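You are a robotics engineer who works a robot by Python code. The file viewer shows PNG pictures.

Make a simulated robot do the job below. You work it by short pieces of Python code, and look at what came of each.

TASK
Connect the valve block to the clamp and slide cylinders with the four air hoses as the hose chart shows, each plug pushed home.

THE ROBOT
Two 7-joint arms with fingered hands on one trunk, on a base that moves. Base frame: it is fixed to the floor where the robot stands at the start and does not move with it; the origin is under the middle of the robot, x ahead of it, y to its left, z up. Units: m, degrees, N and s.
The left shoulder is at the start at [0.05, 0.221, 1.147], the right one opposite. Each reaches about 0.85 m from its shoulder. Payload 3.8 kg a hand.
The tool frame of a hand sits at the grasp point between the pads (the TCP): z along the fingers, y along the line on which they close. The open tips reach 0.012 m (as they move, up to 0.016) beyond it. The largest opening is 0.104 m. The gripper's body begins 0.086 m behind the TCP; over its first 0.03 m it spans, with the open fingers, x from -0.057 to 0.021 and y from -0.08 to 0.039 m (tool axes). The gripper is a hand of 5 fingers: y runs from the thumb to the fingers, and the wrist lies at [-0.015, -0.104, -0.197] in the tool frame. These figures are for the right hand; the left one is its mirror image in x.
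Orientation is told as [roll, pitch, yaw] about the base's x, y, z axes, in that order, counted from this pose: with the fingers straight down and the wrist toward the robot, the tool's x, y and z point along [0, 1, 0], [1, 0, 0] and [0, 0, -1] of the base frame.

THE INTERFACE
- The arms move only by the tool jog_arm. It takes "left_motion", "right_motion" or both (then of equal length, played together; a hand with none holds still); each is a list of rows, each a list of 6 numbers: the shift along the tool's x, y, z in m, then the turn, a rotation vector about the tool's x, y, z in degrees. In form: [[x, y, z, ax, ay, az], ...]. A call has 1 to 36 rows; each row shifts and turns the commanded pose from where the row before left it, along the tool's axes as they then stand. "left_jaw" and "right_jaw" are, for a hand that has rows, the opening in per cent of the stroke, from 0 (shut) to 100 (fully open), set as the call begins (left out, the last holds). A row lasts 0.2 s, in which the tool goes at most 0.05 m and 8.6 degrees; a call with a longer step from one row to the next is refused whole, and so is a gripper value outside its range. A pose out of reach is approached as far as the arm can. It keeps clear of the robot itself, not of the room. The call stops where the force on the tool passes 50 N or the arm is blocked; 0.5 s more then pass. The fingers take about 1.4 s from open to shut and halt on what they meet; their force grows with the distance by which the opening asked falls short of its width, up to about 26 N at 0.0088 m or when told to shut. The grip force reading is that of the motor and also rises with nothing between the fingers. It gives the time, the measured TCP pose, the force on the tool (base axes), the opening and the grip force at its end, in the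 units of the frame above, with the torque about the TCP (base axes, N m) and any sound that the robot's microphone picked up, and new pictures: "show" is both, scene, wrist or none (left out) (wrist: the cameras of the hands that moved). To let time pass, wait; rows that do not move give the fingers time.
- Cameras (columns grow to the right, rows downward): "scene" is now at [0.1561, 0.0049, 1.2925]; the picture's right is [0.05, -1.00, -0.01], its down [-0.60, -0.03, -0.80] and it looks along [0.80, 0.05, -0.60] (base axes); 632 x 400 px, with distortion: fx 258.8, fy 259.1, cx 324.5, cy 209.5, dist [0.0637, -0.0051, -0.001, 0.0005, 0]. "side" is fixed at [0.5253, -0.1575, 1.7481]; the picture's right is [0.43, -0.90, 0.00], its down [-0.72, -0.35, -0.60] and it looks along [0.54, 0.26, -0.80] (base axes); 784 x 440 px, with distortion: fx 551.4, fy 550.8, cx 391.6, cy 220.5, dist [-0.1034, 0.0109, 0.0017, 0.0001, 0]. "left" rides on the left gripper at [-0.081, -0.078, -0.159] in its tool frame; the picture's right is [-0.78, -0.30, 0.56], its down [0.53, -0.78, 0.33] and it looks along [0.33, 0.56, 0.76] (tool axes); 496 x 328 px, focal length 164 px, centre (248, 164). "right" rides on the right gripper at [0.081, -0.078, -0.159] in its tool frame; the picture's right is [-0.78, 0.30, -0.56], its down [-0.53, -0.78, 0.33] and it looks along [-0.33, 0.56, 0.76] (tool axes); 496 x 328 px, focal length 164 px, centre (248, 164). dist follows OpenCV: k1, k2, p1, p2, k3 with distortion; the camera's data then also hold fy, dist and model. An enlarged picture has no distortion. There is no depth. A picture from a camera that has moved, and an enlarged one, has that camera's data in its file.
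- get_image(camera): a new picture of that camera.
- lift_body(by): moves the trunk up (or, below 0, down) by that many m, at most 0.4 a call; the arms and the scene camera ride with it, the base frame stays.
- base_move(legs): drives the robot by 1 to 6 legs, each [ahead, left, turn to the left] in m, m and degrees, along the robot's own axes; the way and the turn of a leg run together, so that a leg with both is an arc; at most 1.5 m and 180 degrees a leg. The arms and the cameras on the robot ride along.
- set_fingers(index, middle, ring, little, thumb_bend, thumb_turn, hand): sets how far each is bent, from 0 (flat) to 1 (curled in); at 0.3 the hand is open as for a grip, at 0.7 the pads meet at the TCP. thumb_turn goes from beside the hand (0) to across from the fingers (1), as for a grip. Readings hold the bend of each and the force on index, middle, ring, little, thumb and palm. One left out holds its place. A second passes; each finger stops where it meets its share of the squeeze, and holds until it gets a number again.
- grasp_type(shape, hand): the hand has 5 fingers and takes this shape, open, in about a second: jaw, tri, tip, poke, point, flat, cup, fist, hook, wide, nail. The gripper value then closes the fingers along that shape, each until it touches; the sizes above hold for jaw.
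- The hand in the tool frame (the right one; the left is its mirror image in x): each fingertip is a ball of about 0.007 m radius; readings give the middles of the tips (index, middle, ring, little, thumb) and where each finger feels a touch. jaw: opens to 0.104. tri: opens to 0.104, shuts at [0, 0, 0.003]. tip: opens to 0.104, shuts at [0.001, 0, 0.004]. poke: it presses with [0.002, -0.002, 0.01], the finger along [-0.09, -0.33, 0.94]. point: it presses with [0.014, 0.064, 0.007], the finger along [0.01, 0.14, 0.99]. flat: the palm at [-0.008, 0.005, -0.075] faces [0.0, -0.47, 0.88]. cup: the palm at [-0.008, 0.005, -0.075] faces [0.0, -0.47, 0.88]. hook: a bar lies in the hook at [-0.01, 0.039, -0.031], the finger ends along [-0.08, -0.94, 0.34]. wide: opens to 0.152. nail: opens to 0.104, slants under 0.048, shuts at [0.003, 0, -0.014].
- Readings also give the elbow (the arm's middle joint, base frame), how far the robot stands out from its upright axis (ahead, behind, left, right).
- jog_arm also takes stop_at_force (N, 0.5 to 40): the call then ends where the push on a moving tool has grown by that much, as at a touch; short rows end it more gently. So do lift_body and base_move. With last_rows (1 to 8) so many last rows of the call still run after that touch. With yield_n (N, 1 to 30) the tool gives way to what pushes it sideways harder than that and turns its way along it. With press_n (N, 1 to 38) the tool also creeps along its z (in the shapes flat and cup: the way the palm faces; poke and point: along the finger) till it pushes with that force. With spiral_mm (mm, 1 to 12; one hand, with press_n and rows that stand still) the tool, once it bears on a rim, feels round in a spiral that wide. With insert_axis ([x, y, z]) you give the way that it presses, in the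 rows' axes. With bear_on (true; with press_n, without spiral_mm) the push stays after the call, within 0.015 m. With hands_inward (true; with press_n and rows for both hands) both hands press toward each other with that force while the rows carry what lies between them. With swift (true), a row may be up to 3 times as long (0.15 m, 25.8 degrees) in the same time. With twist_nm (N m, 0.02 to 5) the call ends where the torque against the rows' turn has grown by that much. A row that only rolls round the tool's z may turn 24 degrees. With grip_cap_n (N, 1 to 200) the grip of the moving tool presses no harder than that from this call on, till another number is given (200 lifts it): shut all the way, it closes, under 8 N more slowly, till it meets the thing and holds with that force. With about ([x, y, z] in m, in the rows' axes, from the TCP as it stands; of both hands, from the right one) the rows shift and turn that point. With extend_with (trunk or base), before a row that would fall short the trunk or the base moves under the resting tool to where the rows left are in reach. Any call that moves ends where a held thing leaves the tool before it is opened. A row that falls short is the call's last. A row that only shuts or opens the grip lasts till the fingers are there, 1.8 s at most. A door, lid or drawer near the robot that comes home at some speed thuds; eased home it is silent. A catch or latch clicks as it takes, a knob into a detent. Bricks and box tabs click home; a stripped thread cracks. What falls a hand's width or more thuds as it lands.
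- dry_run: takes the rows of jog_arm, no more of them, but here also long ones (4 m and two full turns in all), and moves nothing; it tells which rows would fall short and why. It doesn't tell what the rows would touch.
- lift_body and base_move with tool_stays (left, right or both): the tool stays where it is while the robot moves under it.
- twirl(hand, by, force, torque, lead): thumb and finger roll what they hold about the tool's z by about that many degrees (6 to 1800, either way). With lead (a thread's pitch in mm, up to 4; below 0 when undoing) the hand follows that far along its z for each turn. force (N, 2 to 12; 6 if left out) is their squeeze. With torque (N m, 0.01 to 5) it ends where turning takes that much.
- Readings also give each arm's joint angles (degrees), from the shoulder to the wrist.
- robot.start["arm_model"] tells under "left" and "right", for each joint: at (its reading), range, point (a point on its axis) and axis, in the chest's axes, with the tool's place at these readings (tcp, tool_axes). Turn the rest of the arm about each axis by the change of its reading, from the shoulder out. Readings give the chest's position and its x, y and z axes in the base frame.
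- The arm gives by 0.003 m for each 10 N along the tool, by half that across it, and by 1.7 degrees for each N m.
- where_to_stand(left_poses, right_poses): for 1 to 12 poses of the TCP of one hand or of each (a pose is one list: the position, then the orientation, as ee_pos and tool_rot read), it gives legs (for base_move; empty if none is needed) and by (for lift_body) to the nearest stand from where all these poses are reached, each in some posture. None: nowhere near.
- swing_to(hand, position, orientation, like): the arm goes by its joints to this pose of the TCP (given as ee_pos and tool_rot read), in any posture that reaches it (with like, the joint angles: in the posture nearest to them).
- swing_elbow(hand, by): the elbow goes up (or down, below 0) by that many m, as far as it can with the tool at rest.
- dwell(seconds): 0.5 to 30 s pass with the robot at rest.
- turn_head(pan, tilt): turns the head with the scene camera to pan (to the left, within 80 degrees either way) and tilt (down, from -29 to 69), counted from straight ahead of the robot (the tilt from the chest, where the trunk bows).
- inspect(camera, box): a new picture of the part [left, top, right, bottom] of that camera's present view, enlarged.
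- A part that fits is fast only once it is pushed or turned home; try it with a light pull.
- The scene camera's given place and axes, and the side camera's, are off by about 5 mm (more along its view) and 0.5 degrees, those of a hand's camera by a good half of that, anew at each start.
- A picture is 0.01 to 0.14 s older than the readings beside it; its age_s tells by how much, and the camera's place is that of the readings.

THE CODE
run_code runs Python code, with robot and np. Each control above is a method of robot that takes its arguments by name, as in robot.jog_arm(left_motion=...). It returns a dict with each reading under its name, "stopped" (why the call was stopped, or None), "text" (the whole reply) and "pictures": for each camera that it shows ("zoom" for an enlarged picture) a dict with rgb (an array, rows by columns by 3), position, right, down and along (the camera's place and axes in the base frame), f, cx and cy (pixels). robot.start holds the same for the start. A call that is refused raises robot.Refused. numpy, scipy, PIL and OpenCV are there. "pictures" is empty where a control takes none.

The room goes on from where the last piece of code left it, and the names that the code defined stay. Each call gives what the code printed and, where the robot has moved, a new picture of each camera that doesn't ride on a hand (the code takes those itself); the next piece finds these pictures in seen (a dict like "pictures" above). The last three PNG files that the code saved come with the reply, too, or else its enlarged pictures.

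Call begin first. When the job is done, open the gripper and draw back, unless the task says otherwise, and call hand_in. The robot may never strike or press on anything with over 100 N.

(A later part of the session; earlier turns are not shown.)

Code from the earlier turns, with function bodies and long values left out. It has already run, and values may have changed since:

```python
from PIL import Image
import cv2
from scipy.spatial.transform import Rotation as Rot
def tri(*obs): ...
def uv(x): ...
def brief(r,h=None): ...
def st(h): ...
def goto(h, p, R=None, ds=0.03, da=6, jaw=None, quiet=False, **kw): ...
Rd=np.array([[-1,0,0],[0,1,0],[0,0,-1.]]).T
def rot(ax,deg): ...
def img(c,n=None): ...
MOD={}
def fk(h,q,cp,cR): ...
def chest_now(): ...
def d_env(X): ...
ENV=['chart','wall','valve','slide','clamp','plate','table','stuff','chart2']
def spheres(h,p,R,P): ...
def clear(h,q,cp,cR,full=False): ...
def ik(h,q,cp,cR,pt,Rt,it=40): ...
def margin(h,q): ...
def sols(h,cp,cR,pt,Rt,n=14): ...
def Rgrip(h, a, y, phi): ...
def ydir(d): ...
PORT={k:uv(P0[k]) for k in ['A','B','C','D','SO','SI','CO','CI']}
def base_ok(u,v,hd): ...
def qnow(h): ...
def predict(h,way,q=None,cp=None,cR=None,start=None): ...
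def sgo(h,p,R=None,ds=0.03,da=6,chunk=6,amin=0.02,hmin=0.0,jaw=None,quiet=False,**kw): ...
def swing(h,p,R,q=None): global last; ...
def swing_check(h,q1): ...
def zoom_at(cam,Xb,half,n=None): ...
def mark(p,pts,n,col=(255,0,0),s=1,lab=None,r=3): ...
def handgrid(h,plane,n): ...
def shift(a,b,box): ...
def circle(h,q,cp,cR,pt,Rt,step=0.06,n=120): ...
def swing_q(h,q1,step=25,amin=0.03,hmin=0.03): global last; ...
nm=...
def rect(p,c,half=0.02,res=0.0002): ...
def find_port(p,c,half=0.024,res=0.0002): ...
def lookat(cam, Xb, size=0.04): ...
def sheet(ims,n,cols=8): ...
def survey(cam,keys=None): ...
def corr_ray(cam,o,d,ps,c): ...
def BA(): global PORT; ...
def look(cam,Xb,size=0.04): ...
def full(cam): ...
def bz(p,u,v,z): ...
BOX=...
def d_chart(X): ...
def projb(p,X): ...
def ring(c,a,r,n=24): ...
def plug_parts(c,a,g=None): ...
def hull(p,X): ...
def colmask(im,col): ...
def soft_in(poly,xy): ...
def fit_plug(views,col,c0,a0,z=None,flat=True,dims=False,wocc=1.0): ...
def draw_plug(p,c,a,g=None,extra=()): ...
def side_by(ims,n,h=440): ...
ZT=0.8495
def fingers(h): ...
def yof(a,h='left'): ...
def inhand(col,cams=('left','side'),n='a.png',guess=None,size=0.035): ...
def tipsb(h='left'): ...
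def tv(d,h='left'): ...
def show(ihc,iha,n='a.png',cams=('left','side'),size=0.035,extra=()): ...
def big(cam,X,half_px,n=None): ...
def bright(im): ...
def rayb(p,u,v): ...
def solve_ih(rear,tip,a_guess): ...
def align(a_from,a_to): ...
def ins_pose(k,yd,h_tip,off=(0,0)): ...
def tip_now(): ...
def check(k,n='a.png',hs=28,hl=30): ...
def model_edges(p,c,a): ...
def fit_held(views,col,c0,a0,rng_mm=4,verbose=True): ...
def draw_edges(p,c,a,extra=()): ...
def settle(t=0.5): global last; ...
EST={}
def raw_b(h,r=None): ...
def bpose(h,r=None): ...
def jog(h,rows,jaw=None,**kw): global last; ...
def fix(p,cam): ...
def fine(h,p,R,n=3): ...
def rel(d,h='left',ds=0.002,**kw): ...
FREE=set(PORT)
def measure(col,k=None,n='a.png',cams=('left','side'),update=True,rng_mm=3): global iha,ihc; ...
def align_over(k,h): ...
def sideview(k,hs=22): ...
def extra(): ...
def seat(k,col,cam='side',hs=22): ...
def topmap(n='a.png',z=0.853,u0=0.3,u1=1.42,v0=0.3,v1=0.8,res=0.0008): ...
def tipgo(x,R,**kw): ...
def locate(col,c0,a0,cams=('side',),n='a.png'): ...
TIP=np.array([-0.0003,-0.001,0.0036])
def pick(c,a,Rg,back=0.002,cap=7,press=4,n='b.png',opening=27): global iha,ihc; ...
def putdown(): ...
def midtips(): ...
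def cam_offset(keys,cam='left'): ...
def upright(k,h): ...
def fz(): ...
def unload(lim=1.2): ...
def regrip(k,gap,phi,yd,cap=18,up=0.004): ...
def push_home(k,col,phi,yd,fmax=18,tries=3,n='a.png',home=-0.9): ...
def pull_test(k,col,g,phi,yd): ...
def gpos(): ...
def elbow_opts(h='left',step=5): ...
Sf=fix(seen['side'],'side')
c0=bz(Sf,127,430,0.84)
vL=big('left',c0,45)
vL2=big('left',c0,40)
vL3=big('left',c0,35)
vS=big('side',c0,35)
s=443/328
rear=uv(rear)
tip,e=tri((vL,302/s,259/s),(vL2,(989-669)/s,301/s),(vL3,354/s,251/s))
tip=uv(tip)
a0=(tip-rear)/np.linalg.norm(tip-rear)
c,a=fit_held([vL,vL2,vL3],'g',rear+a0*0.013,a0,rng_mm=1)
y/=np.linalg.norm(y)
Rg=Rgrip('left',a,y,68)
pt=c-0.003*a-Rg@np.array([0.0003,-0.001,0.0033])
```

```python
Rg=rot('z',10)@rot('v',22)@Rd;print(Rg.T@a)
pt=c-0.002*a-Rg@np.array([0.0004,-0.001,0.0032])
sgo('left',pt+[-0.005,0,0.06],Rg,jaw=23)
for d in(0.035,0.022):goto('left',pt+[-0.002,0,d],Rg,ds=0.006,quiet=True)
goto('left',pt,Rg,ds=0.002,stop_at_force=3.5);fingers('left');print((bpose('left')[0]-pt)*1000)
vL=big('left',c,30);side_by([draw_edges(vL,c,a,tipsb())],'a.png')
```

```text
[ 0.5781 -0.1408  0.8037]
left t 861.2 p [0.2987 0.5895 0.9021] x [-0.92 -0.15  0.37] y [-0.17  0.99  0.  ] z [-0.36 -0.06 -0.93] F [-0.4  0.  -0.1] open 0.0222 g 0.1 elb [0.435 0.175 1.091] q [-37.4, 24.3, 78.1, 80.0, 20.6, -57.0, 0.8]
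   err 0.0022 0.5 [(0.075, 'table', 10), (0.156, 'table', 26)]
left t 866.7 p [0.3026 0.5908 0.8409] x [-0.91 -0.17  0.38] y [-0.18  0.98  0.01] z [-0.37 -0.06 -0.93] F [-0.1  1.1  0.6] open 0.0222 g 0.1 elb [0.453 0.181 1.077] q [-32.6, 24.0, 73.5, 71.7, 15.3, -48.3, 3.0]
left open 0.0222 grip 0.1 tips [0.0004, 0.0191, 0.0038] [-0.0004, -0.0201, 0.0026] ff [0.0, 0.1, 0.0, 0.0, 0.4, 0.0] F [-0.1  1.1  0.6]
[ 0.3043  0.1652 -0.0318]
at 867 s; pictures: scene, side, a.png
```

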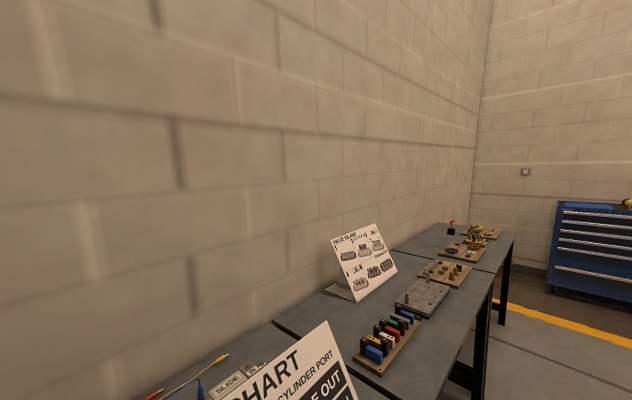

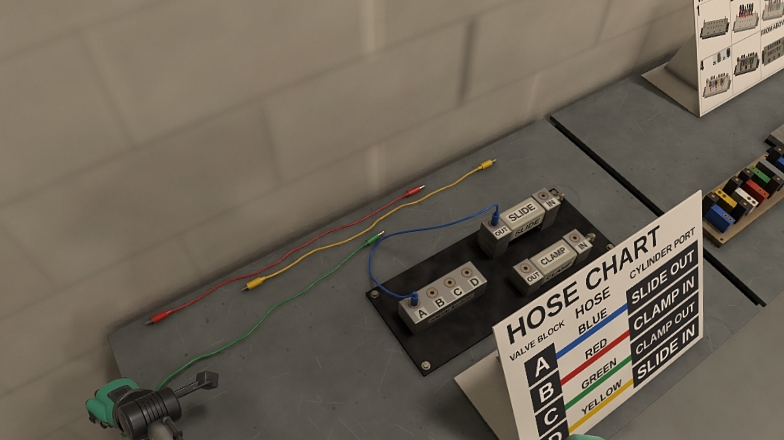

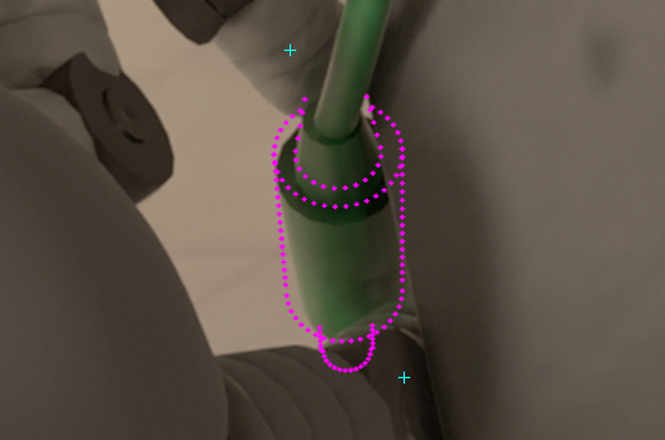

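```python
p,R=bpose('left');ihc,iha=R.T@(c-p),R.T@a
jog('left',[[0]*6]*4,0,grip_cap_n=8);fingers('left')
rel([-0.003,0,0.05],ds=0.006);jog('left',[[0]*6]*2,0);fingers('left')
ihc[1]=midtips()[1]
p,R=bpose('left');c1,a1=p+R@ihc,R@iha
side_by([draw_edges(big('left',c1,30),c1,a1,tipsb())],'a.png')
Rm=Rgrip('left',[0,0,-1],ydir(-60),54)
for top,Rt in[([0.52,0.60,1.41],rot('u',45)@rot('v',20)@Rd),([0.52,0.56,1.41],rot('u',55)@rot('v',20)@Rd),([0.55,0.58,1.41],rot('z',-20)@rot('u',50)@Rd)]:
    print(predict('left',[([0.42,0.62,1.15],rot('u',15)@rot('v',20)@Rd),(top,Rt),([0.72,0.52,1.30],rot('z',-40)@rot('u',30)@Rd),([0.84,0.48,1.10],Rm),([0.884,0.5,0.93],Rm)]))
```

```text
left open 0.0086 grip 8.2 tips [-0.0013, 0.0095, 0.0031] [0.0003, -0.0124, 0.0024] ff [7.2, 0.0, 0.0, 0.0, 7.2, 0.0] F [ 0.4 -1.4  0.2]
left open 0.0083 grip 8.0 tips [-0.0013, 0.0095, 0.0031] [0.0003, -0.0124, 0.0024] ff [7.3, 0.1, 0.1, 0.0, 7.1, 0.0] F [-1.3 -0.2 -0.2]
{'ok': True, 'hand': (0.04, 'valve', 8), 'arm': (0.102, 'valve', 26), 'margin': 11.0, 'q': array([-12.,  46.,  25.,  82.,  92., -65., -16.])}
{'ok': True, 'hand': (0.04, 'valve', 8), 'arm': (0.102, 'valve', 26), 'margin': 4.4, 'q': array([-12.,  47.,  25.,  82.,  93., -64., -16.])}
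{'ok': True, 'hand': (0.04, 'valve', 8), 'arm': (0.102, 'valve', 26), 'margin': 11.8, 'q': array([-15.,  50.,  22.,  82.,  97., -61., -17.])}
at 874 s; pictures: scene, side, a.png
```

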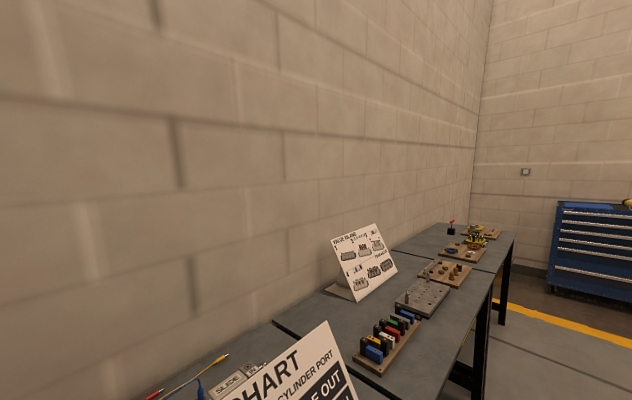

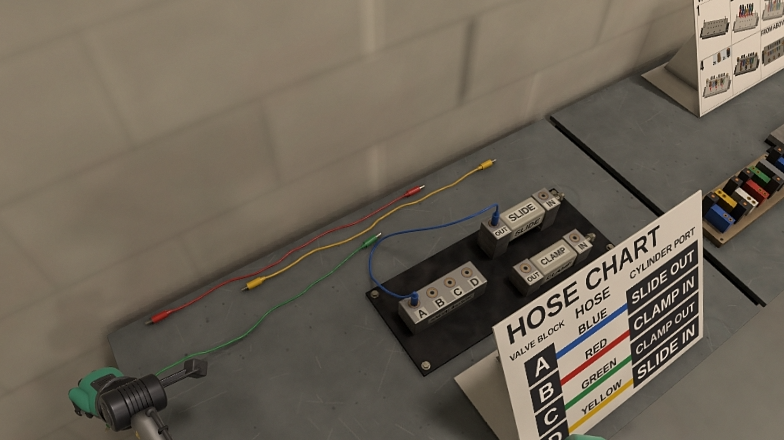

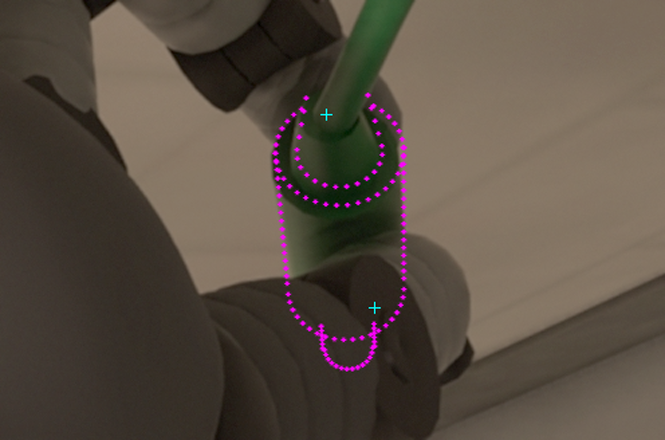

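```python
sgo('left',[0.35,0.60,1.10],rot('u',10)@rot('v',40)@Rd,ds=0.015,da=3);fingers('left')
sgo('left',[0.41,0.62,1.30],rot('u',30)@rot('v',40)@Rd,ds=0.012,da=3);fingers('left')
print(predict('left',[([0.46,0.60,1.42],rot('u',45)@rot('v',35)@Rd)]))
sgo('left',[0.46,0.60,1.42],rot('u',45)@rot('v',35)@Rd,ds=0.01,da=3);settle(1.5);fingers('left')
```

```text
left t 880.1 p [0.3495 0.6001 1.1009] x [-0.77 -0.11  0.63] y [-0.01  0.98  0.17] z [-0.64  0.13 -0.76] F [ 0.2  0.4 -0.8] open 0.0094 g 8.1 elb [0.404 0.164 1.124] q [-46.6, 25.7, 83.8, 110.0, 12.0, -73.2, 2.2]
   err 0.0011 0.5 [(0.143, 'wall', 10), (0.205, 'table', 17)]
left open 0.0094 grip 8.1 tips [-0.0013, 0.0095, 0.0031] [-0.0006, -0.0116, 0.0013] ff [7.4, 0.1, 0.0, 0.1, 7.3, 0.0] F [ 0.2  0.4 -0.8]
left t 885.4 p [0.4109 0.6192 1.299 ] x [-0.77 -0.32  0.56] y [0.   0.87 0.49] z [-0.64  0.38 -0.67] F [-0.1 -0.3 -0.6] open 0.0079 g 8.2 elb [0.415 0.238 1.157] q [-45.2, 41.5, 96.3, 118.1, 9.0, -84.3, 5.3]
   err 0.0016 0.4 [(0.135, 'wall', 10), (0.24, 'table', 17)]
left open 0.0079 grip 8.2 tips [-0.0021, 0.0093, 0.0038] [-0.0009, -0.0132, 0.003] ff [7.3, 0.0, 0.0, 0.0, 7.2, 0.0] F [-0.1 -0.3 -0.6]
{'ok': True, 'hand': (0.14, 'wall', 10), 'arm': (0.243, 'table', 17), 'margin': 21.2, 'q': array([-43.,  53., 104., 122.,   8., -89.,   8.])}
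left t 889.5 p [0.4598 0.5996 1.42  ] x [-0.82 -0.41  0.4 ] y [0.   0.7  0.71] z [-0.57  0.58 -0.58] F [ 0.4  0.5 -1.5] open 0.0084 g 8.2 elb [0.43  0.284 1.189] q [-42.3, 52.5, 103.8, 122.6, 7.8, -88.4, 8.4]
   err 0.0005 0.3 [(0.168, 'wall', 10), (0.254, 'chart', 13)]
left open 0.0084 grip 7.9 tips [-0.0017, 0.0092, 0.0035] [0.0, -0.0135, 0.0027] ff [6.8, 0.0, 0.0, 0.0, 7.0, 0.0] F [-0.2 -0.2  0.8]
at 891 s; pictures: scene, side
```

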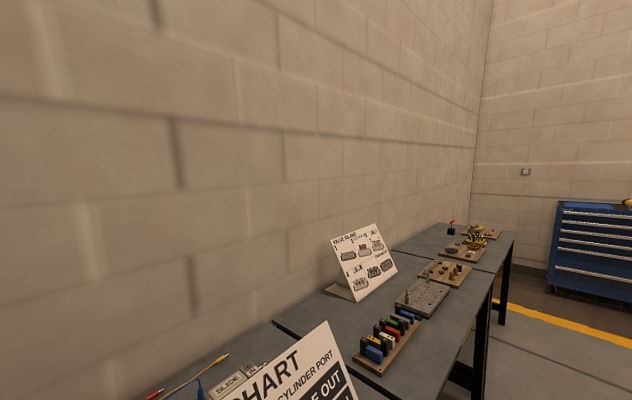

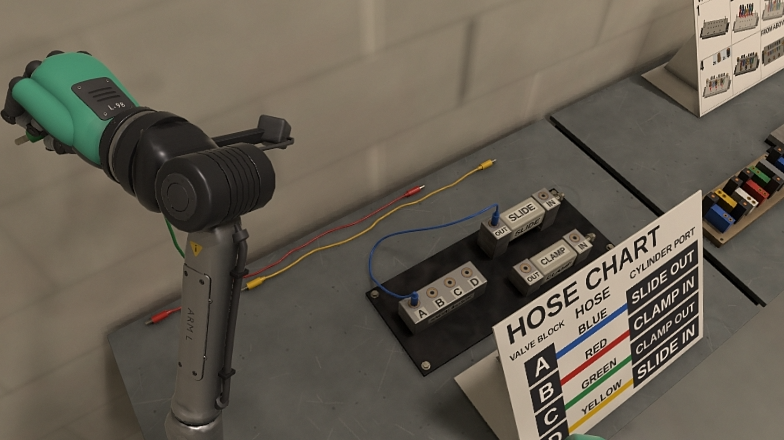

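```python
L=full('left');Image.fromarray(bright(cv2.resize(L['rgb'],None,fx=2,fy=2))).save('a.png')
last=robot.turn_head(pan=80,tilt=30)
```

```text
at 896 s; pictures: scene, side, a.png
```

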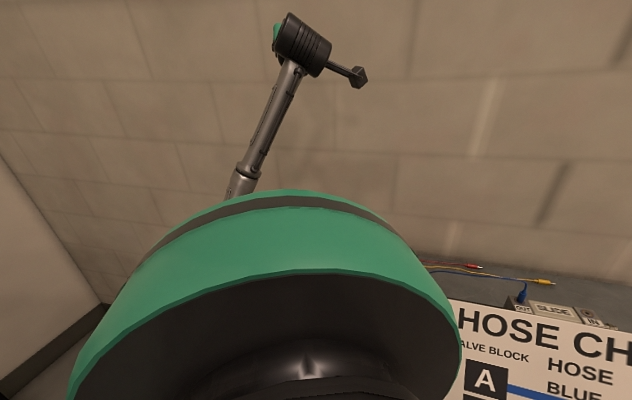

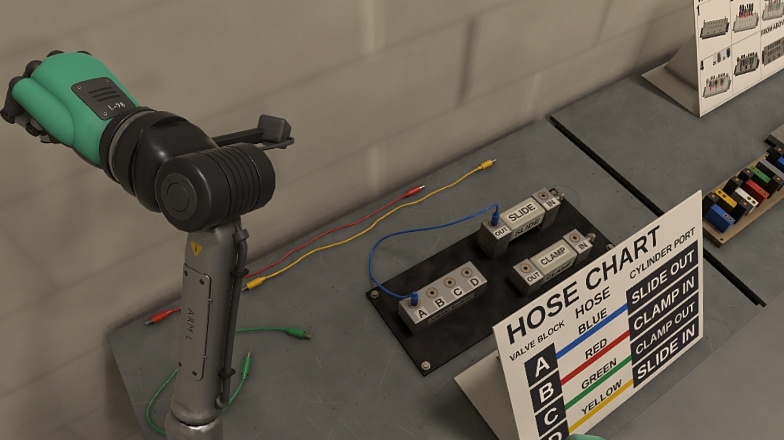

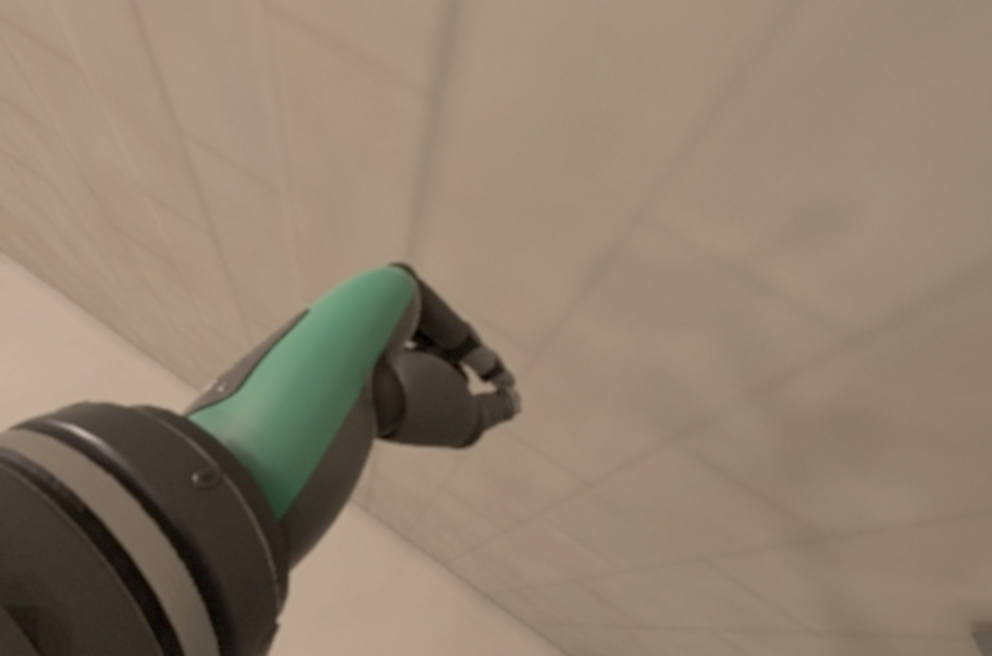

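```python
print(last.get('heard'))
jog('left',[[0]*6]*2,27)
last=robot.turn_head(pan=45,tilt=45)
sgo('left',[0.55,0.60,1.15],rot('u',10)@Rd)
sgo('left',[0.50,0.56,1.02],rot('z',-20)@Rd)
L=full('left');Image.fromarray(bright(cv2.resize(L['rgb'],None,fx=2,fy=2))).save('a.png')
sgo('left',[0.85,0.62,1.08],rot('z',-40)@Rd)
topmap('b.png',u0=0.3,u1=1.2,v0=0.35)
```

```text
None
left t 904.7 p [0.5485 0.5995 1.1505] x [-1.  0.  0.] y [0.   0.98 0.18] z [-0.    0.18 -0.98] F [ 0.3 -0.1  0.2] open 0.028 g 0.0 elb [0.453 0.23  1.103] q [-30.2, 35.2, 84.4, 118.2, 36.2, -91.5, 17.2]
   err 0.0016 0.2 [(0.146, 'wall', 10), (0.185, 'table', 17)]
left t 906.3 p [0.5009 0.5601 1.0198] x [-0.94  0.34  0.  ] y [0.34 0.94 0.  ] z [ 0.  0. -1.] F [-0.   0.2  0.9] open 0.028 g 0.1 elb [0.445 0.165 1.08 ] q [-34.3, 21.8, 84.8, 108.4, 52.6, -82.3, -13.3]
   err 0.0009 0.0 [(0.171, 'wall', 2), (0.162, 'table', 17)]
left t 910.3 p [0.8498 0.6212 1.0814] x [-0.77  0.64 -0.01] y [ 0.64  0.77 -0.  ] z [ 0.   -0.01 -1.  ] F [ 1.  -0.8 -0.4] open 0.028 g 0.1 elb [0.535 0.35  1.163] q [-4.6, 61.0, 30.3, 95.0, 52.1, -77.1, 13.8]
   err 0.0019 0.6 [(0.1, 'wall', 2), (0.158, 'wall', 26)]
at 910 s; pictures: scene, side, a.png, b.png
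```

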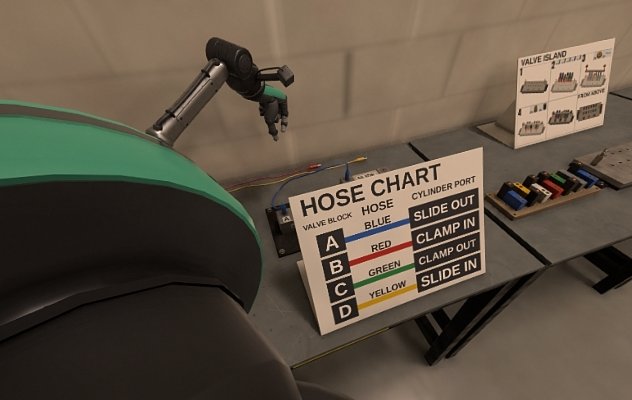

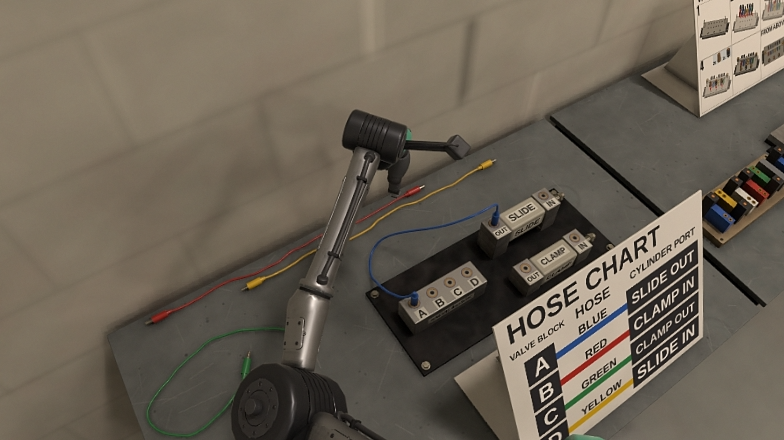

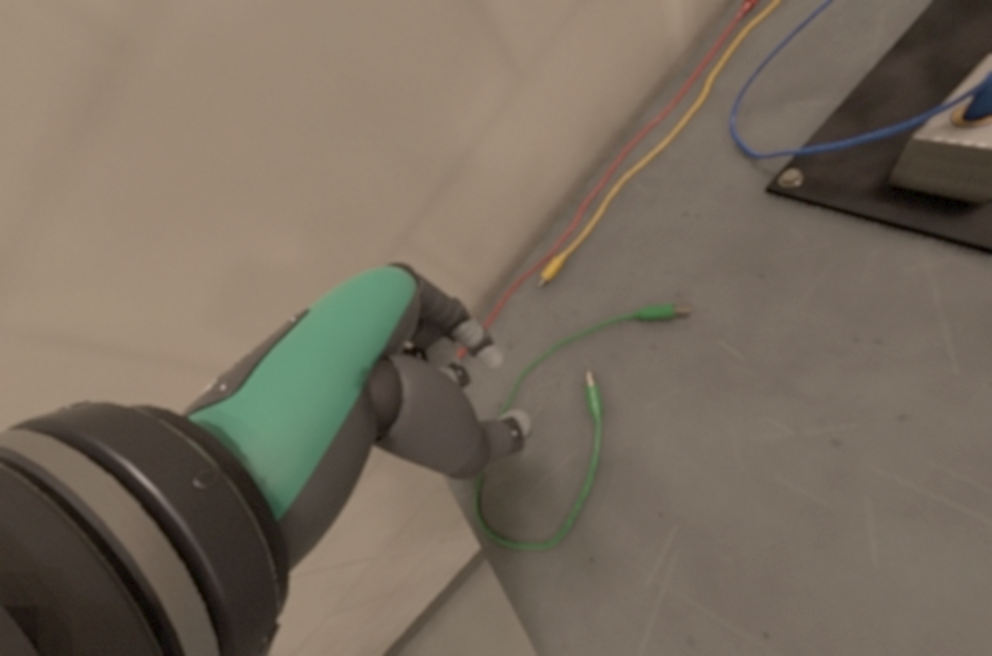

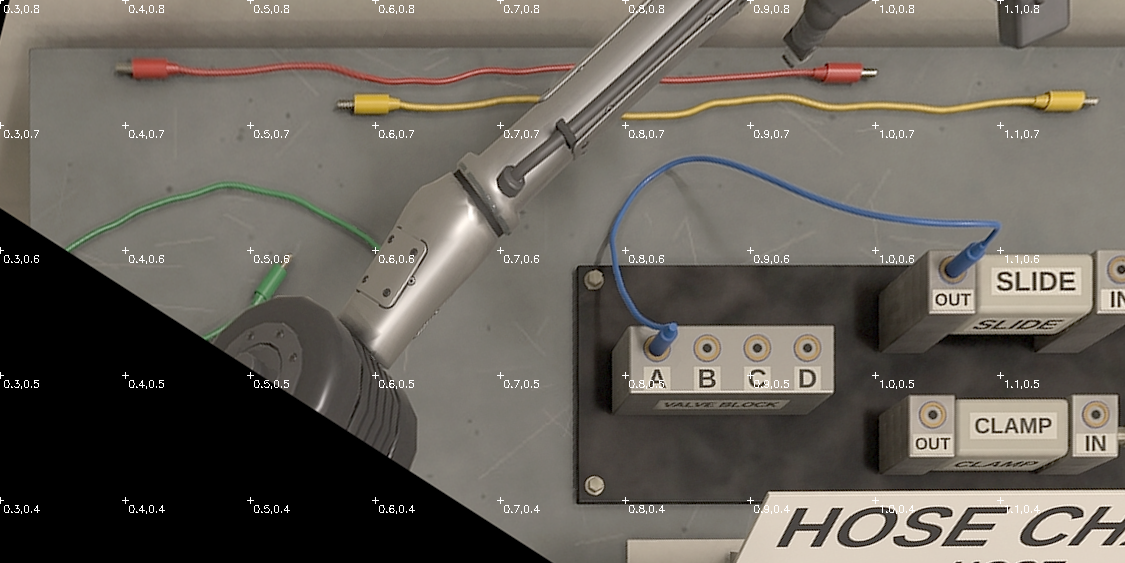

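```python
sgo('left',[0.60,0.58,1.0],rot('z',-40)@Rd,quiet=True)
sgo('left',[0.47,0.57,0.95],rot('z',-60)@Rd)
c,a=locate('g',[0.515,0.574],[0.55,0.83,0],('left',))
Rp=Rgrip('left',a,yof(a),52);Rm=Rgrip('left',[0,0,-1],ydir(-70),52)
print(predict('left',[(c+[0,0,0.08],Rp),(c+[0,0,0.004],Rp)]))
print(predict('left',[(c+[0,0,0.08],Rp),(c+[0,0,0.004],Rp),(c+[0,0,0.05],Rp),([0.65,0.50,0.95],Rm),([0.78,0.46,1.0],Rm),([0.884,0.5,1.0],Rm),([0.884,0.5,0.93],Rm)]))
```

```text
left t 917.0 p [0.4701 0.5704 0.9521] x [-0.5   0.87  0.  ] y [ 0.87  0.5  -0.  ] z [-0. -0. -1.] F [0.7 0.6 0.7] open 0.028 g 0.0 elb [0.431 0.209 1.114] q [-37.7, 32.2, 82.4, 77.8, 77.3, -85.0, -65.3]
   err 0.0021 0.2 [(0.128, 'table', 10), (0.186, 'wall', 26)]
plug [0.5142 0.5731 0.856 ] [0.5868 0.8097 0.    ]
{'ok': True, 'hand': (0.013, 'table', 0), 'arm': (0.071, 'table', 26), 'margin': 1.9, 'q': array([ -26.,   32.,   78.,   50.,   93.,  -93., -170.])}
{'ok': True, 'hand': (0.013, 'table', 0), 'arm': (0.071, 'table', 26), 'margin': 1.9, 'q': array([  2.,  41.,  27.,  71.,  86., -82., -27.])}
at 917 s; pictures: scene, side, a.png
```

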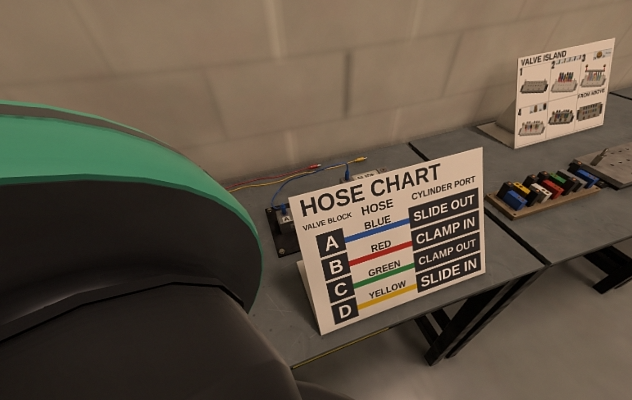

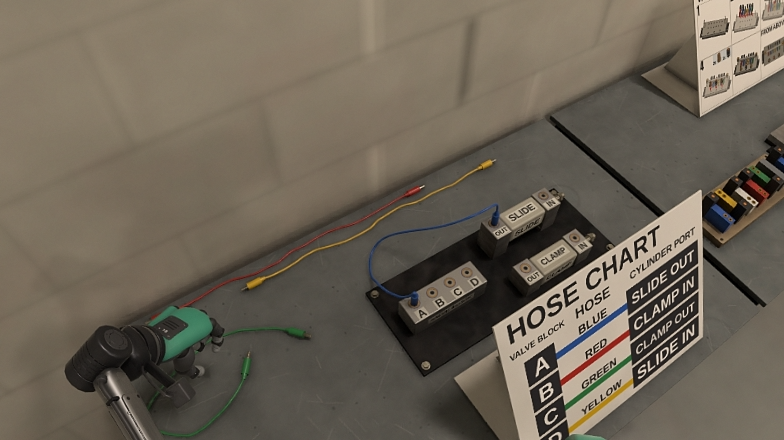

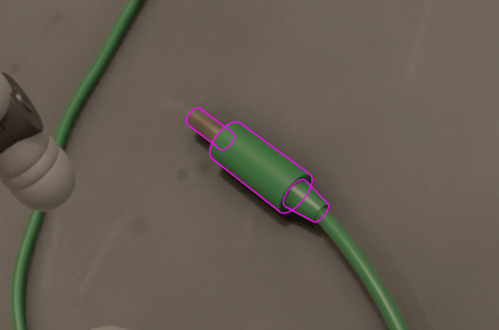

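```python
import inspect as _insp
topmap('a.png',u0=0.28,u1=1.3,v0=0.33,v1=0.8)
Image.fromarray(img('side')['rgb']).save('b.png')
print(c,a,FREE); brief(last,'left')
```

```text
[0.5142 0.5731 0.856 ] [0.5868 0.8097 0.    ] {'D', 'CO', 'CI', 'C', 'B', 'SI'}
time 917.0; stopped None; robot x, y, heading [0.5605, -0.4566, -5.8]; chest position [0.5398, -0.4546, 1.2944]; chest axes [[0.9946, -0.1015, -0.0233], [0.1015, 0.9948, -0.0001], [0.0232, -0.0022, 0.9997]]; trunk travel left (down, up) [-0.366, 0.091]; stands out [0.482, 0.387, 0.775, 0.544]; 
left {'ee_pos': [0.6976, 0.2444, 0.9524], 'tool_rot': [0.1, 0.2, -1.2], 'ft_force': [0.9, 0.2, 0.7], 'moment': [0.0, -0.01, 0.02], 'opening': 0.028, 'grasp_force': 0.0, 'shape': 'tip', 'bend': [0.59, 0.93, 0.95, 0.96, 0.59, 1.0], 'finger forces': [0.0, 0.0, 0.0, 0.0, 0.0, 0.0], 'fingertips': [[0.0002, 0.0217, 0.0043], [0.0086, -0.0037, -0.0468], [0.0252, -0.0065, -0.0558], [0.0359, -0.0082, -0.0617], [-0.0008, -0.0223, 0.0026]], 'joint angles': [-37.7, 32.2, 82.4, 77.8, 77.3, -85.0, -65.3], 'elbow': [0.4769, -0.045, 1.1137]}
at 920 s; pictures: a.png, b.png
```

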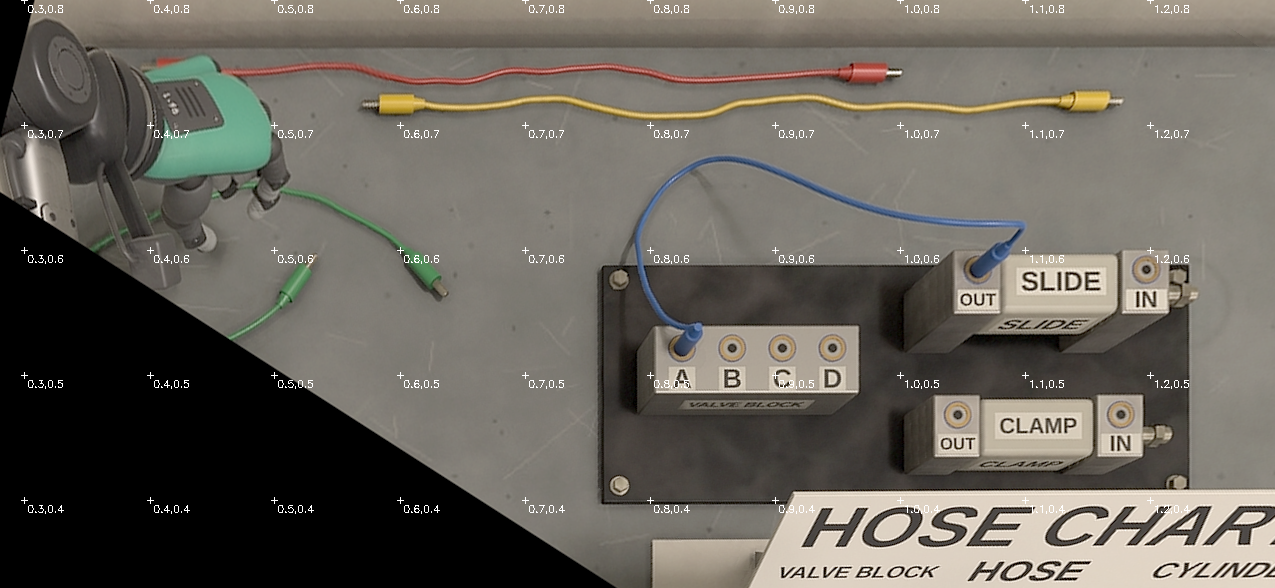

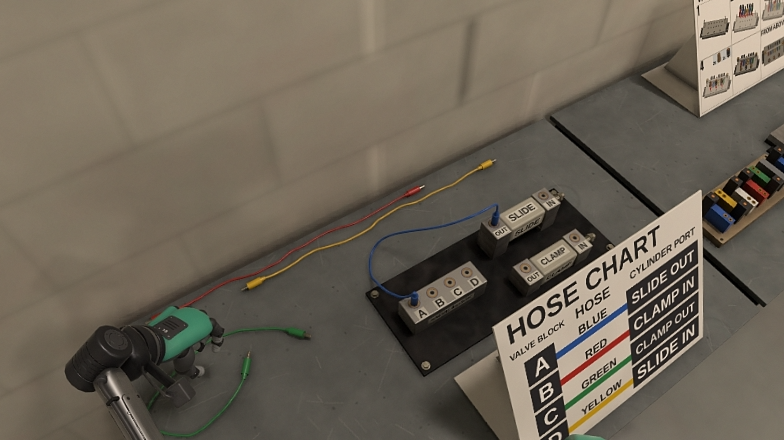

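```python
print(TIP, ENV)
Rm=Rgrip('left',[0,0,-1],ydir(-70),52)
for dy in (0,5,10,15):
    aa=rot('z',dy)@a
    Rp=Rgrip('left',aa,yof(aa),52)
    pr=predict('left',[(c+[0,0,.08],Rp),(c+[0,0,0.004],Rp)])
    print(dy,pr)
    pr=predict('left',[(c+[0,0,.08],Rp),(c+[0,0,0.004],Rp),(c+[0,0,0.05],Rp),((0.65,0.5,0.95),Rp),((0.78,0.46,1.0),Rm),(PORT['C']+[0,0,0.045],Rm)])
    print('   ',pr)
print(MOD['left']['rng']*180/np.pi)
Rp=Rgrip('left',a,yof(a),52)
for s,q in sols('left',*chest_now(),c+[0,0,0.004],Rp,30)[:12]: print(round(s,3),np.degrees(q).round(),fk('left',q,*chest_now())[2][3].round(2))
```

```text
[-0.0003 -0.001   0.0036] ['chart', 'wall', 'valve', 'slide', 'clamp', 'plate', 'table', 'stuff', 'chart2']
0 {'ok': True, 'hand': (0.013, 'table', 0), 'arm': (0.071, 'table', 26), 'margin': 1.9, 'q': array([ -26.,   32.,   78.,   50.,   93.,  -93., -170.])}
    {'ok': True, 'hand': (0.013, 'table', 0), 'arm': (0.071, 'table', 26), 'margin': 1.9, 'q': array([  5.,  37.,  33.,  74.,  78., -88., -25.])}
5 {'ok': True, 'hand': (0.013, 'table', 0), 'arm': (0.071, 'table', 26), 'margin': 6.6, 'q': array([ -26.,   28.,   79.,   57.,   93.,  -89., -165.])}
    {'ok': True, 'hand': (0.013, 'table', 0), 'arm': (0.071, 'table', 26), 'margin': 6.6, 'q': array([  6.,  36.,  34.,  74.,  77., -89., -25.])}
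10 {'ok': True, 'hand': (0.013, 'table', 0), 'arm': (0.071, 'table', 26), 'margin': 10.9, 'q': array([ -26.,   23.,   80.,   63.,   92.,  -85., -161.])}
    {'ok': True, 'hand': (0.013, 'table', 0), 'arm': (0.071, 'table', 26), 'margin': 10.9, 'q': array([  7.,  35.,  35.,  74.,  75., -90., -25.])}
15 {'ok': True, 'hand': (0.013, 'table', 0), 'arm': (0.071, 'table', 26), 'margin': 15.0, 'q': array([ -26.,   20.,   80.,   68.,   91.,  -81., -157.])}
    {'ok': True, 'hand': (0.013, 'table', 0), 'arm': (0.071, 'table', 26), 'margin': 11.9, 'q': array([  8.,  34.,  36.,  74.,  73., -92., -26.])}
[[ -66.  170.]
 [ -23.  147.]
 [-147.  147.]
 [   2.  144.]
 [-164.  164.]
 [-115.  115.]
 [-172.  172.]]
0.071 [-24.  84. -80.  51.  70.  86. -36.] [0.5  0.36 1.24]
0.071 [-31.  33.  71.  50. -77.  89.   9.] [0.46 0.22 1.1 ]
0.071 [-29.  33.  74.  50. -82.  91.  10.] [0.46 0.22 1.09]
0.071 [-24.  84. -79.  50.  70.  86. -36.] [0.5  0.36 1.24]
0.071 [-16.  84. -90.  50.  72.  86. -36.] [0.5  0.36 1.24]
0.071 [ -20.   84.  -84.   50. -109.  -86.  144.] [0.5  0.36 1.24]
0.071 [  -1.   84. -108.   50. -105.  -88.  143.] [0.51 0.36 1.24]
0.071 [  -8.   84.  -99.   50. -107.  -87.  144.] [0.5  0.36 1.24]
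0.06 [-48.  41.  50.  51. -45.  77.   3.] [0.42 0.23 1.14]
0.053 [-50.  42.  47.  51. -40.  75.   1.] [0.42 0.24 1.15]
0.048 [-52.  43.  46.  51. -37.  75.   0.] [0.41 0.24 1.16]
0.044 [-53.  44.  44.  51. -34.  74.  -1.] [0.41 0.24 1.16]
at 920 s; pictures: none, as the robot has not moved
```

```python
aa=rot('z',6)@a;Rp=Rgrip('left',aa,yof(aa),52)
sgo('left',c+[0,0,.08],Rp)
c,a=locate('g',c,a,('left',))
Image.fromarray(img('left')['rgb']).resize((992,656)).save('b.png')
```

```text
left t 925.9 p [0.5145 0.5728 0.9358] x [0.31 0.53 0.79] y [ 0.87 -0.5   0.  ] z [ 0.39  0.68 -0.62] F [-0.1 -0.3 -0.2] open 0.028 g 0.0 elb [0.458 0.186 1.076] q [-30.0, 24.8, 83.4, 72.6, 94.6, -91.2, -152.3]
   err 0.0005 0.0 [(0.088, 'table', 0), (0.146, 'table', 26)]
plug [0.5177 0.5751 0.856 ] [0.5841 0.8117 0.    ]
at 928 s; pictures: scene, side, a.png, b.png
```

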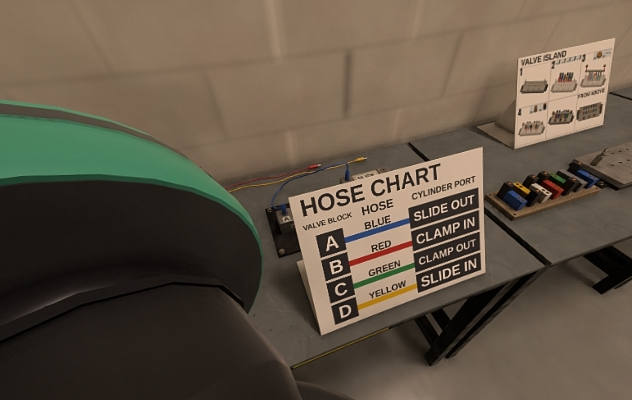

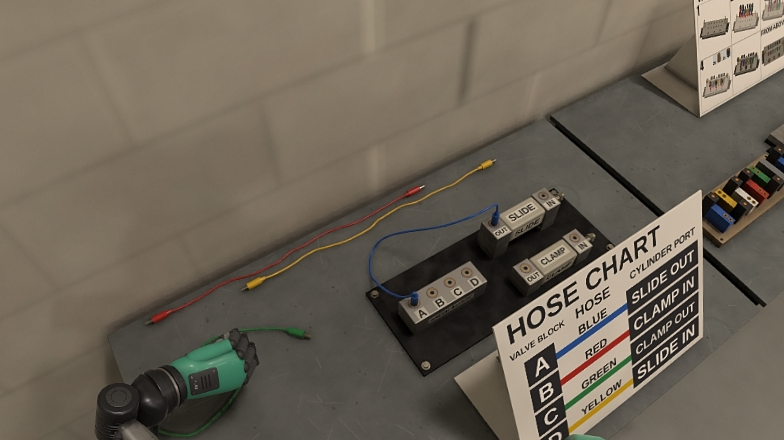

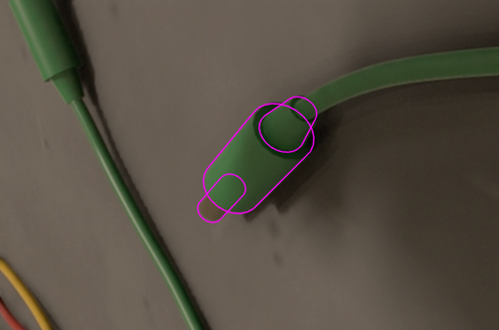

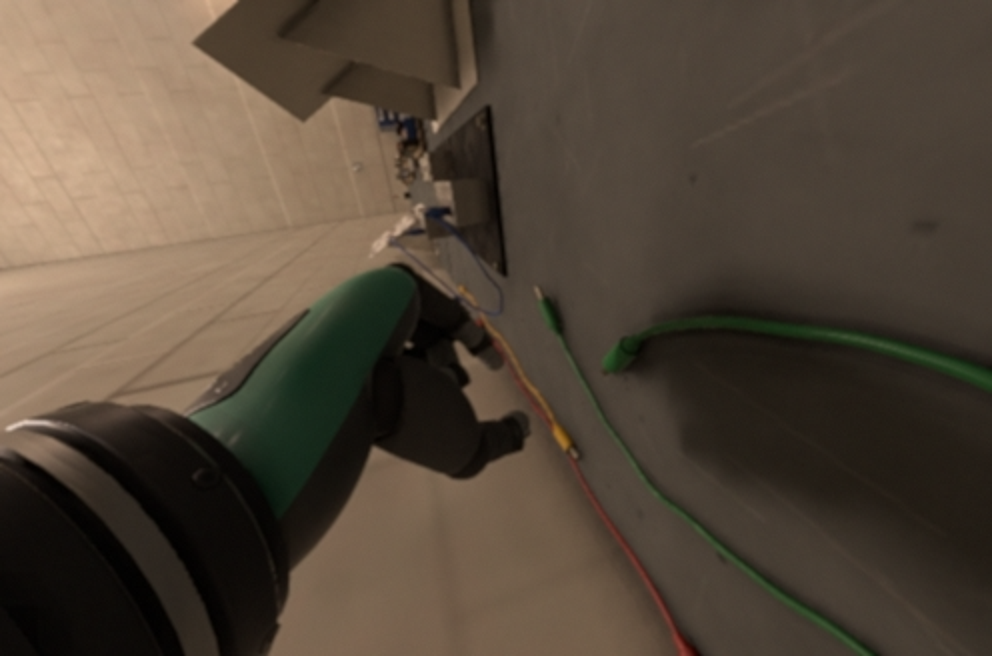

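```python
aa=rot('z',5)@a;Rp=Rgrip('left',aa,yof(aa),52)
pick(c,a,Rp,back=0.002,cap=7)
```

```text
left open 0.0266 grip 0.2 tips [0.0002, 0.0217, 0.0043] [0.0003, -0.0213, 0.0024] ff [3.4, 0.0, 0.0, 0.0, 0.8, 0.0] F [0.1 1.5 4.5]
(array([0.5356, 0.5631, 0.8564]), array([0.4979, 0.5838, 0.8581]))
left open 0.0048 grip 7.2 tips [-0.0006, 0.0115, 0.0052] [-0.0002, -0.012, 0.0029] ff [12.1, 0.0, 0.1, 0.1, 6.5, 0.0] F [ 1.  -0.2  5. ]
left open 0.0038 grip 3.2 tips [-0.0006, 0.0115, 0.0052] [0.0007, -0.0126, 0.0032] ff [4.6, 0.0, 0.0, 0.1, 4.6, 0.0] F [-0.  -0.1 -0.6]
in hand [-0.0002 -0.0014  0.0055] [0.6068 0.0879 0.79  ]
at 939 s; pictures: scene, side, b.png
```

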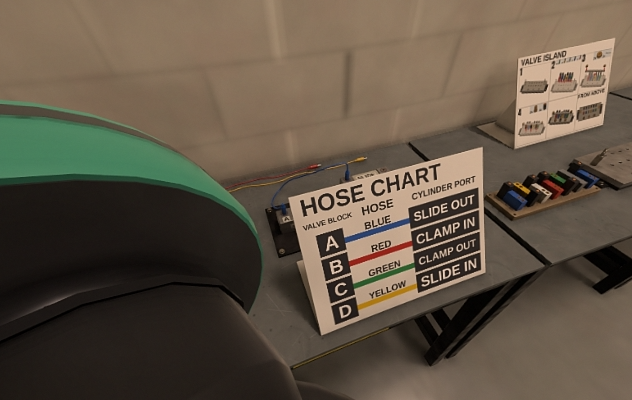

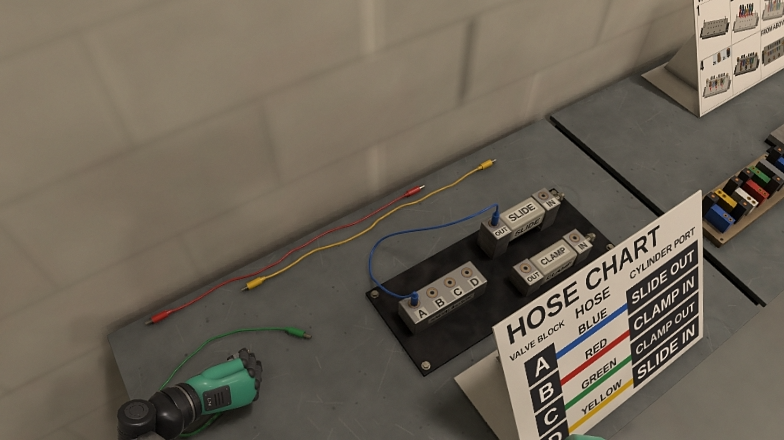

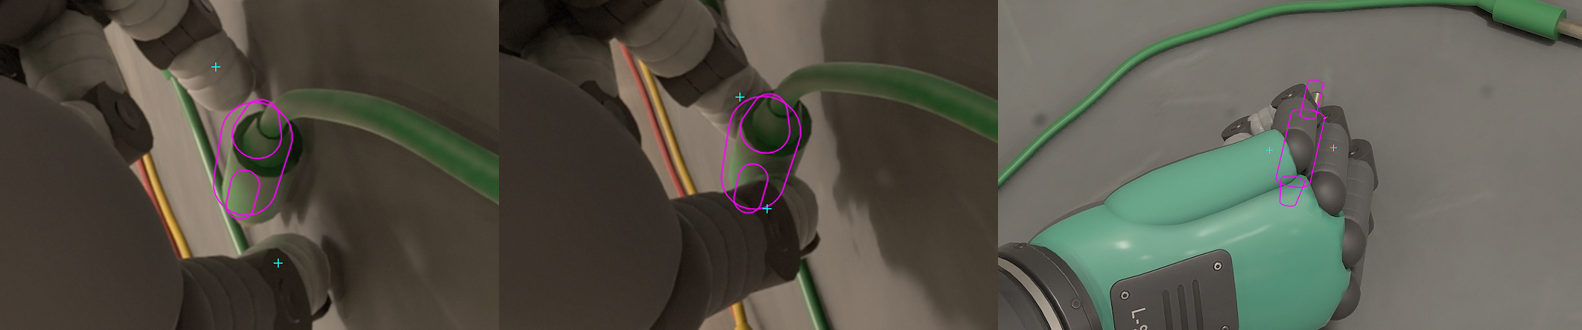

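```python
jog('left',[[0]*6]*2,0,grip_cap_n=10);fingers('left')
ihc[1]=midtips()[1]
iha=np.array([iha[0],0.0,iha[2]]);iha/=np.linalg.norm(iha)
def held():
    t=last['left_fingertips'];return np.linalg.norm(np.array(t[0])-np.array(t[4]))
def carry(way,ds=0.015,da=4):
    for p_,R_ in way:
        sgo('left',p_,R_,ds=ds,da=da,quiet=True,chunk=12);fingers('left')
        if held()<0.019: raise RuntimeError('lost')
pi_,Ri=ins_pose('C',-70,0.014)
def slerp(Ra,Rb,t): return Ra@Rot.from_rotvec(Rot.from_matrix(Ra.T@Rb).as_rotvec()*t).as_matrix()
p0,R0=bpose('left')
way=[((0.58,0.53,0.91),slerp(R0,Ri,0.1)),((0.68,0.49,0.94),slerp(R0,Ri,0.4)),((0.78,0.455,0.985),slerp(R0,Ri,0.8)),((0.85,0.46,0.985),Ri),(pi_+[0,0,0.025],Ri)]
print(predict('left',way))
carry(way)
goto('left',pi_,Ri,ds=0.005,quiet=True);fine('left',pi_,Ri,2);settle();fingers('left')
vs=measure('g','C')
```

```text
left open 0.0064 grip 4.7 tips [-0.0006, 0.0115, 0.0052] [0.0006, -0.0119, 0.0041] ff [5.6, 0.0, 0.0, 0.0, 5.6, 0.0] F [0.  0.  0.1]
{'ok': True, 'hand': (0.035, 'table', 0), 'arm': (0.091, 'table', 26), 'margin': 14.8, 'q': array([  7.,  37.,  35.,  77.,  77., -91., -22.])}
time: 946.3
left_ee_pos: [0.8155, 0.2075, 0.8962]
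left_tool_rot: [-8.1, 1.2, -25.7]
left_ft_force: [-0.5, 0.0, -0.1]
left_moment: [-0.01, 0.03, -0.02]
left_opening: 0.0065
left_grasp_force: 3.9
left_shape: tip
left_bend: [0.65, 0.98, 1.0, 1.0, 0.67, 1.0]
left_finger forces: [5.5, 0.1, 0.1, 0.1, 5.6,
Traceback (most recent call last):
  File "code106", line 15, in <module>
    carry(way)
    ~~~~~^^^^^
  File "code106", line 8, in carry
    sgo('left',p_,R_,ds=ds,da=da,quiet=True,chunk=12);fingers('left')
    ~~~^^^^^^^^^^^^^^^^^^^^^^^^^^^^^^^^^^^^^^^^^^^^^^
  File "code14", line 29, in sgo
    if e>0.012 or ea>4: print(last['text'][:300]);raise RuntimeError('fell short')
                                                  ^^^^^^^^^^^^^^^^^^^^^^^^^^^^^^^^
RuntimeError: fell short
at 946 s; pictures: scene, side
```

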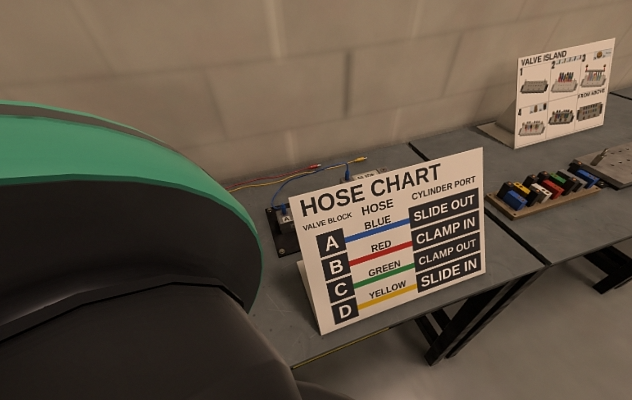

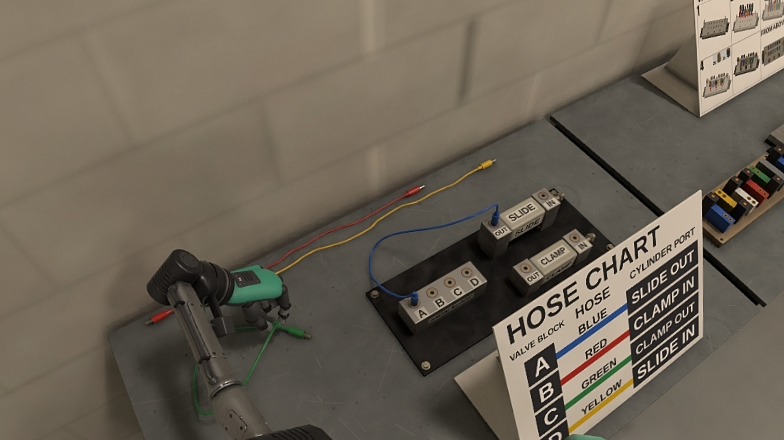

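```python
import types
used=set()
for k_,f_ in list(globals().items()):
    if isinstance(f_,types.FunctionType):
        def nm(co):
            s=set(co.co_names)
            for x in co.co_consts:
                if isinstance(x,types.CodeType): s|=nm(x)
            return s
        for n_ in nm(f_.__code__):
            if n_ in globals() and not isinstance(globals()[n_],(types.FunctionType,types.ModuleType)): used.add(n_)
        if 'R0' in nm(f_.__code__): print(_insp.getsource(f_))
print(sorted(used))
```

```text
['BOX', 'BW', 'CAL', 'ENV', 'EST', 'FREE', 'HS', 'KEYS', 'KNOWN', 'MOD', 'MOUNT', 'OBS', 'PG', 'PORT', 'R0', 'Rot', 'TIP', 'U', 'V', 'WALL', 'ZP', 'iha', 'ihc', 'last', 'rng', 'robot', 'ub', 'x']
at 946 s; pictures: none, as the robot has not moved
```

```python
R0=np.array([[0,1,0],[1,0,0],[0,0,-1.]]);EST.pop('left',None)
st('left');fingers('left')
p,R=bpose('left');print(fk('left',qnow('left'),*chest_now())[:2],p,R)
print(ihc,iha)
c1,a1=p+R@ihc,R@iha
side_by([draw_plug(look(cm,c1,0.03),c1,a1,extra=tipsb()) for cm in('left','side')],'a.png',400)
pi_,Ri=ins_pose('C',-70,0.014);print(pi_,Ri)
```

```text
left t 946.3 p [0.5901 0.5999 0.8962] x [-0.1   0.99 -0.14] y [ 1.    0.1  -0.02] z [-0.01 -0.14 -0.99] F [-0.4 -0.3 -0.1] open 0.0065 g 3.9 elb [0.501 0.305 1.126] q [-16.7, 49.4, 57.0, 51.8, 77.3, -91.1, -81.6]
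left open 0.0065 grip 3.9 tips [-0.0006, 0.0115, 0.0052] [0.0006, -0.0119, 0.0041] ff [5.5, 0.1, 0.1, 0.1, 5.6, 0.0] F [-0.4 -0.3 -0.1]
(array([0.5908, 0.5998, 0.895 ]), array([[-0.0963,  0.9954, -0.0059],
       [ 0.9853,  0.0945, -0.1423],
       [-0.1411, -0.0195, -0.9898]])) [0.5901 0.5999 0.8962] [[-0.0978  0.9952 -0.0071]
 [ 0.9852  0.0958 -0.1422]
 [-0.1409 -0.0209 -0.9898]]
[-0.0002 -0.0002  0.0055] [0.6091 0.     0.7931]
[0.8827 0.5032 0.9497] [[-0.2712  0.9397  0.2083]
 [ 0.7452  0.342  -0.5724]
 [-0.6091  0.     -0.7931]]
at 949 s; pictures: a.png
```

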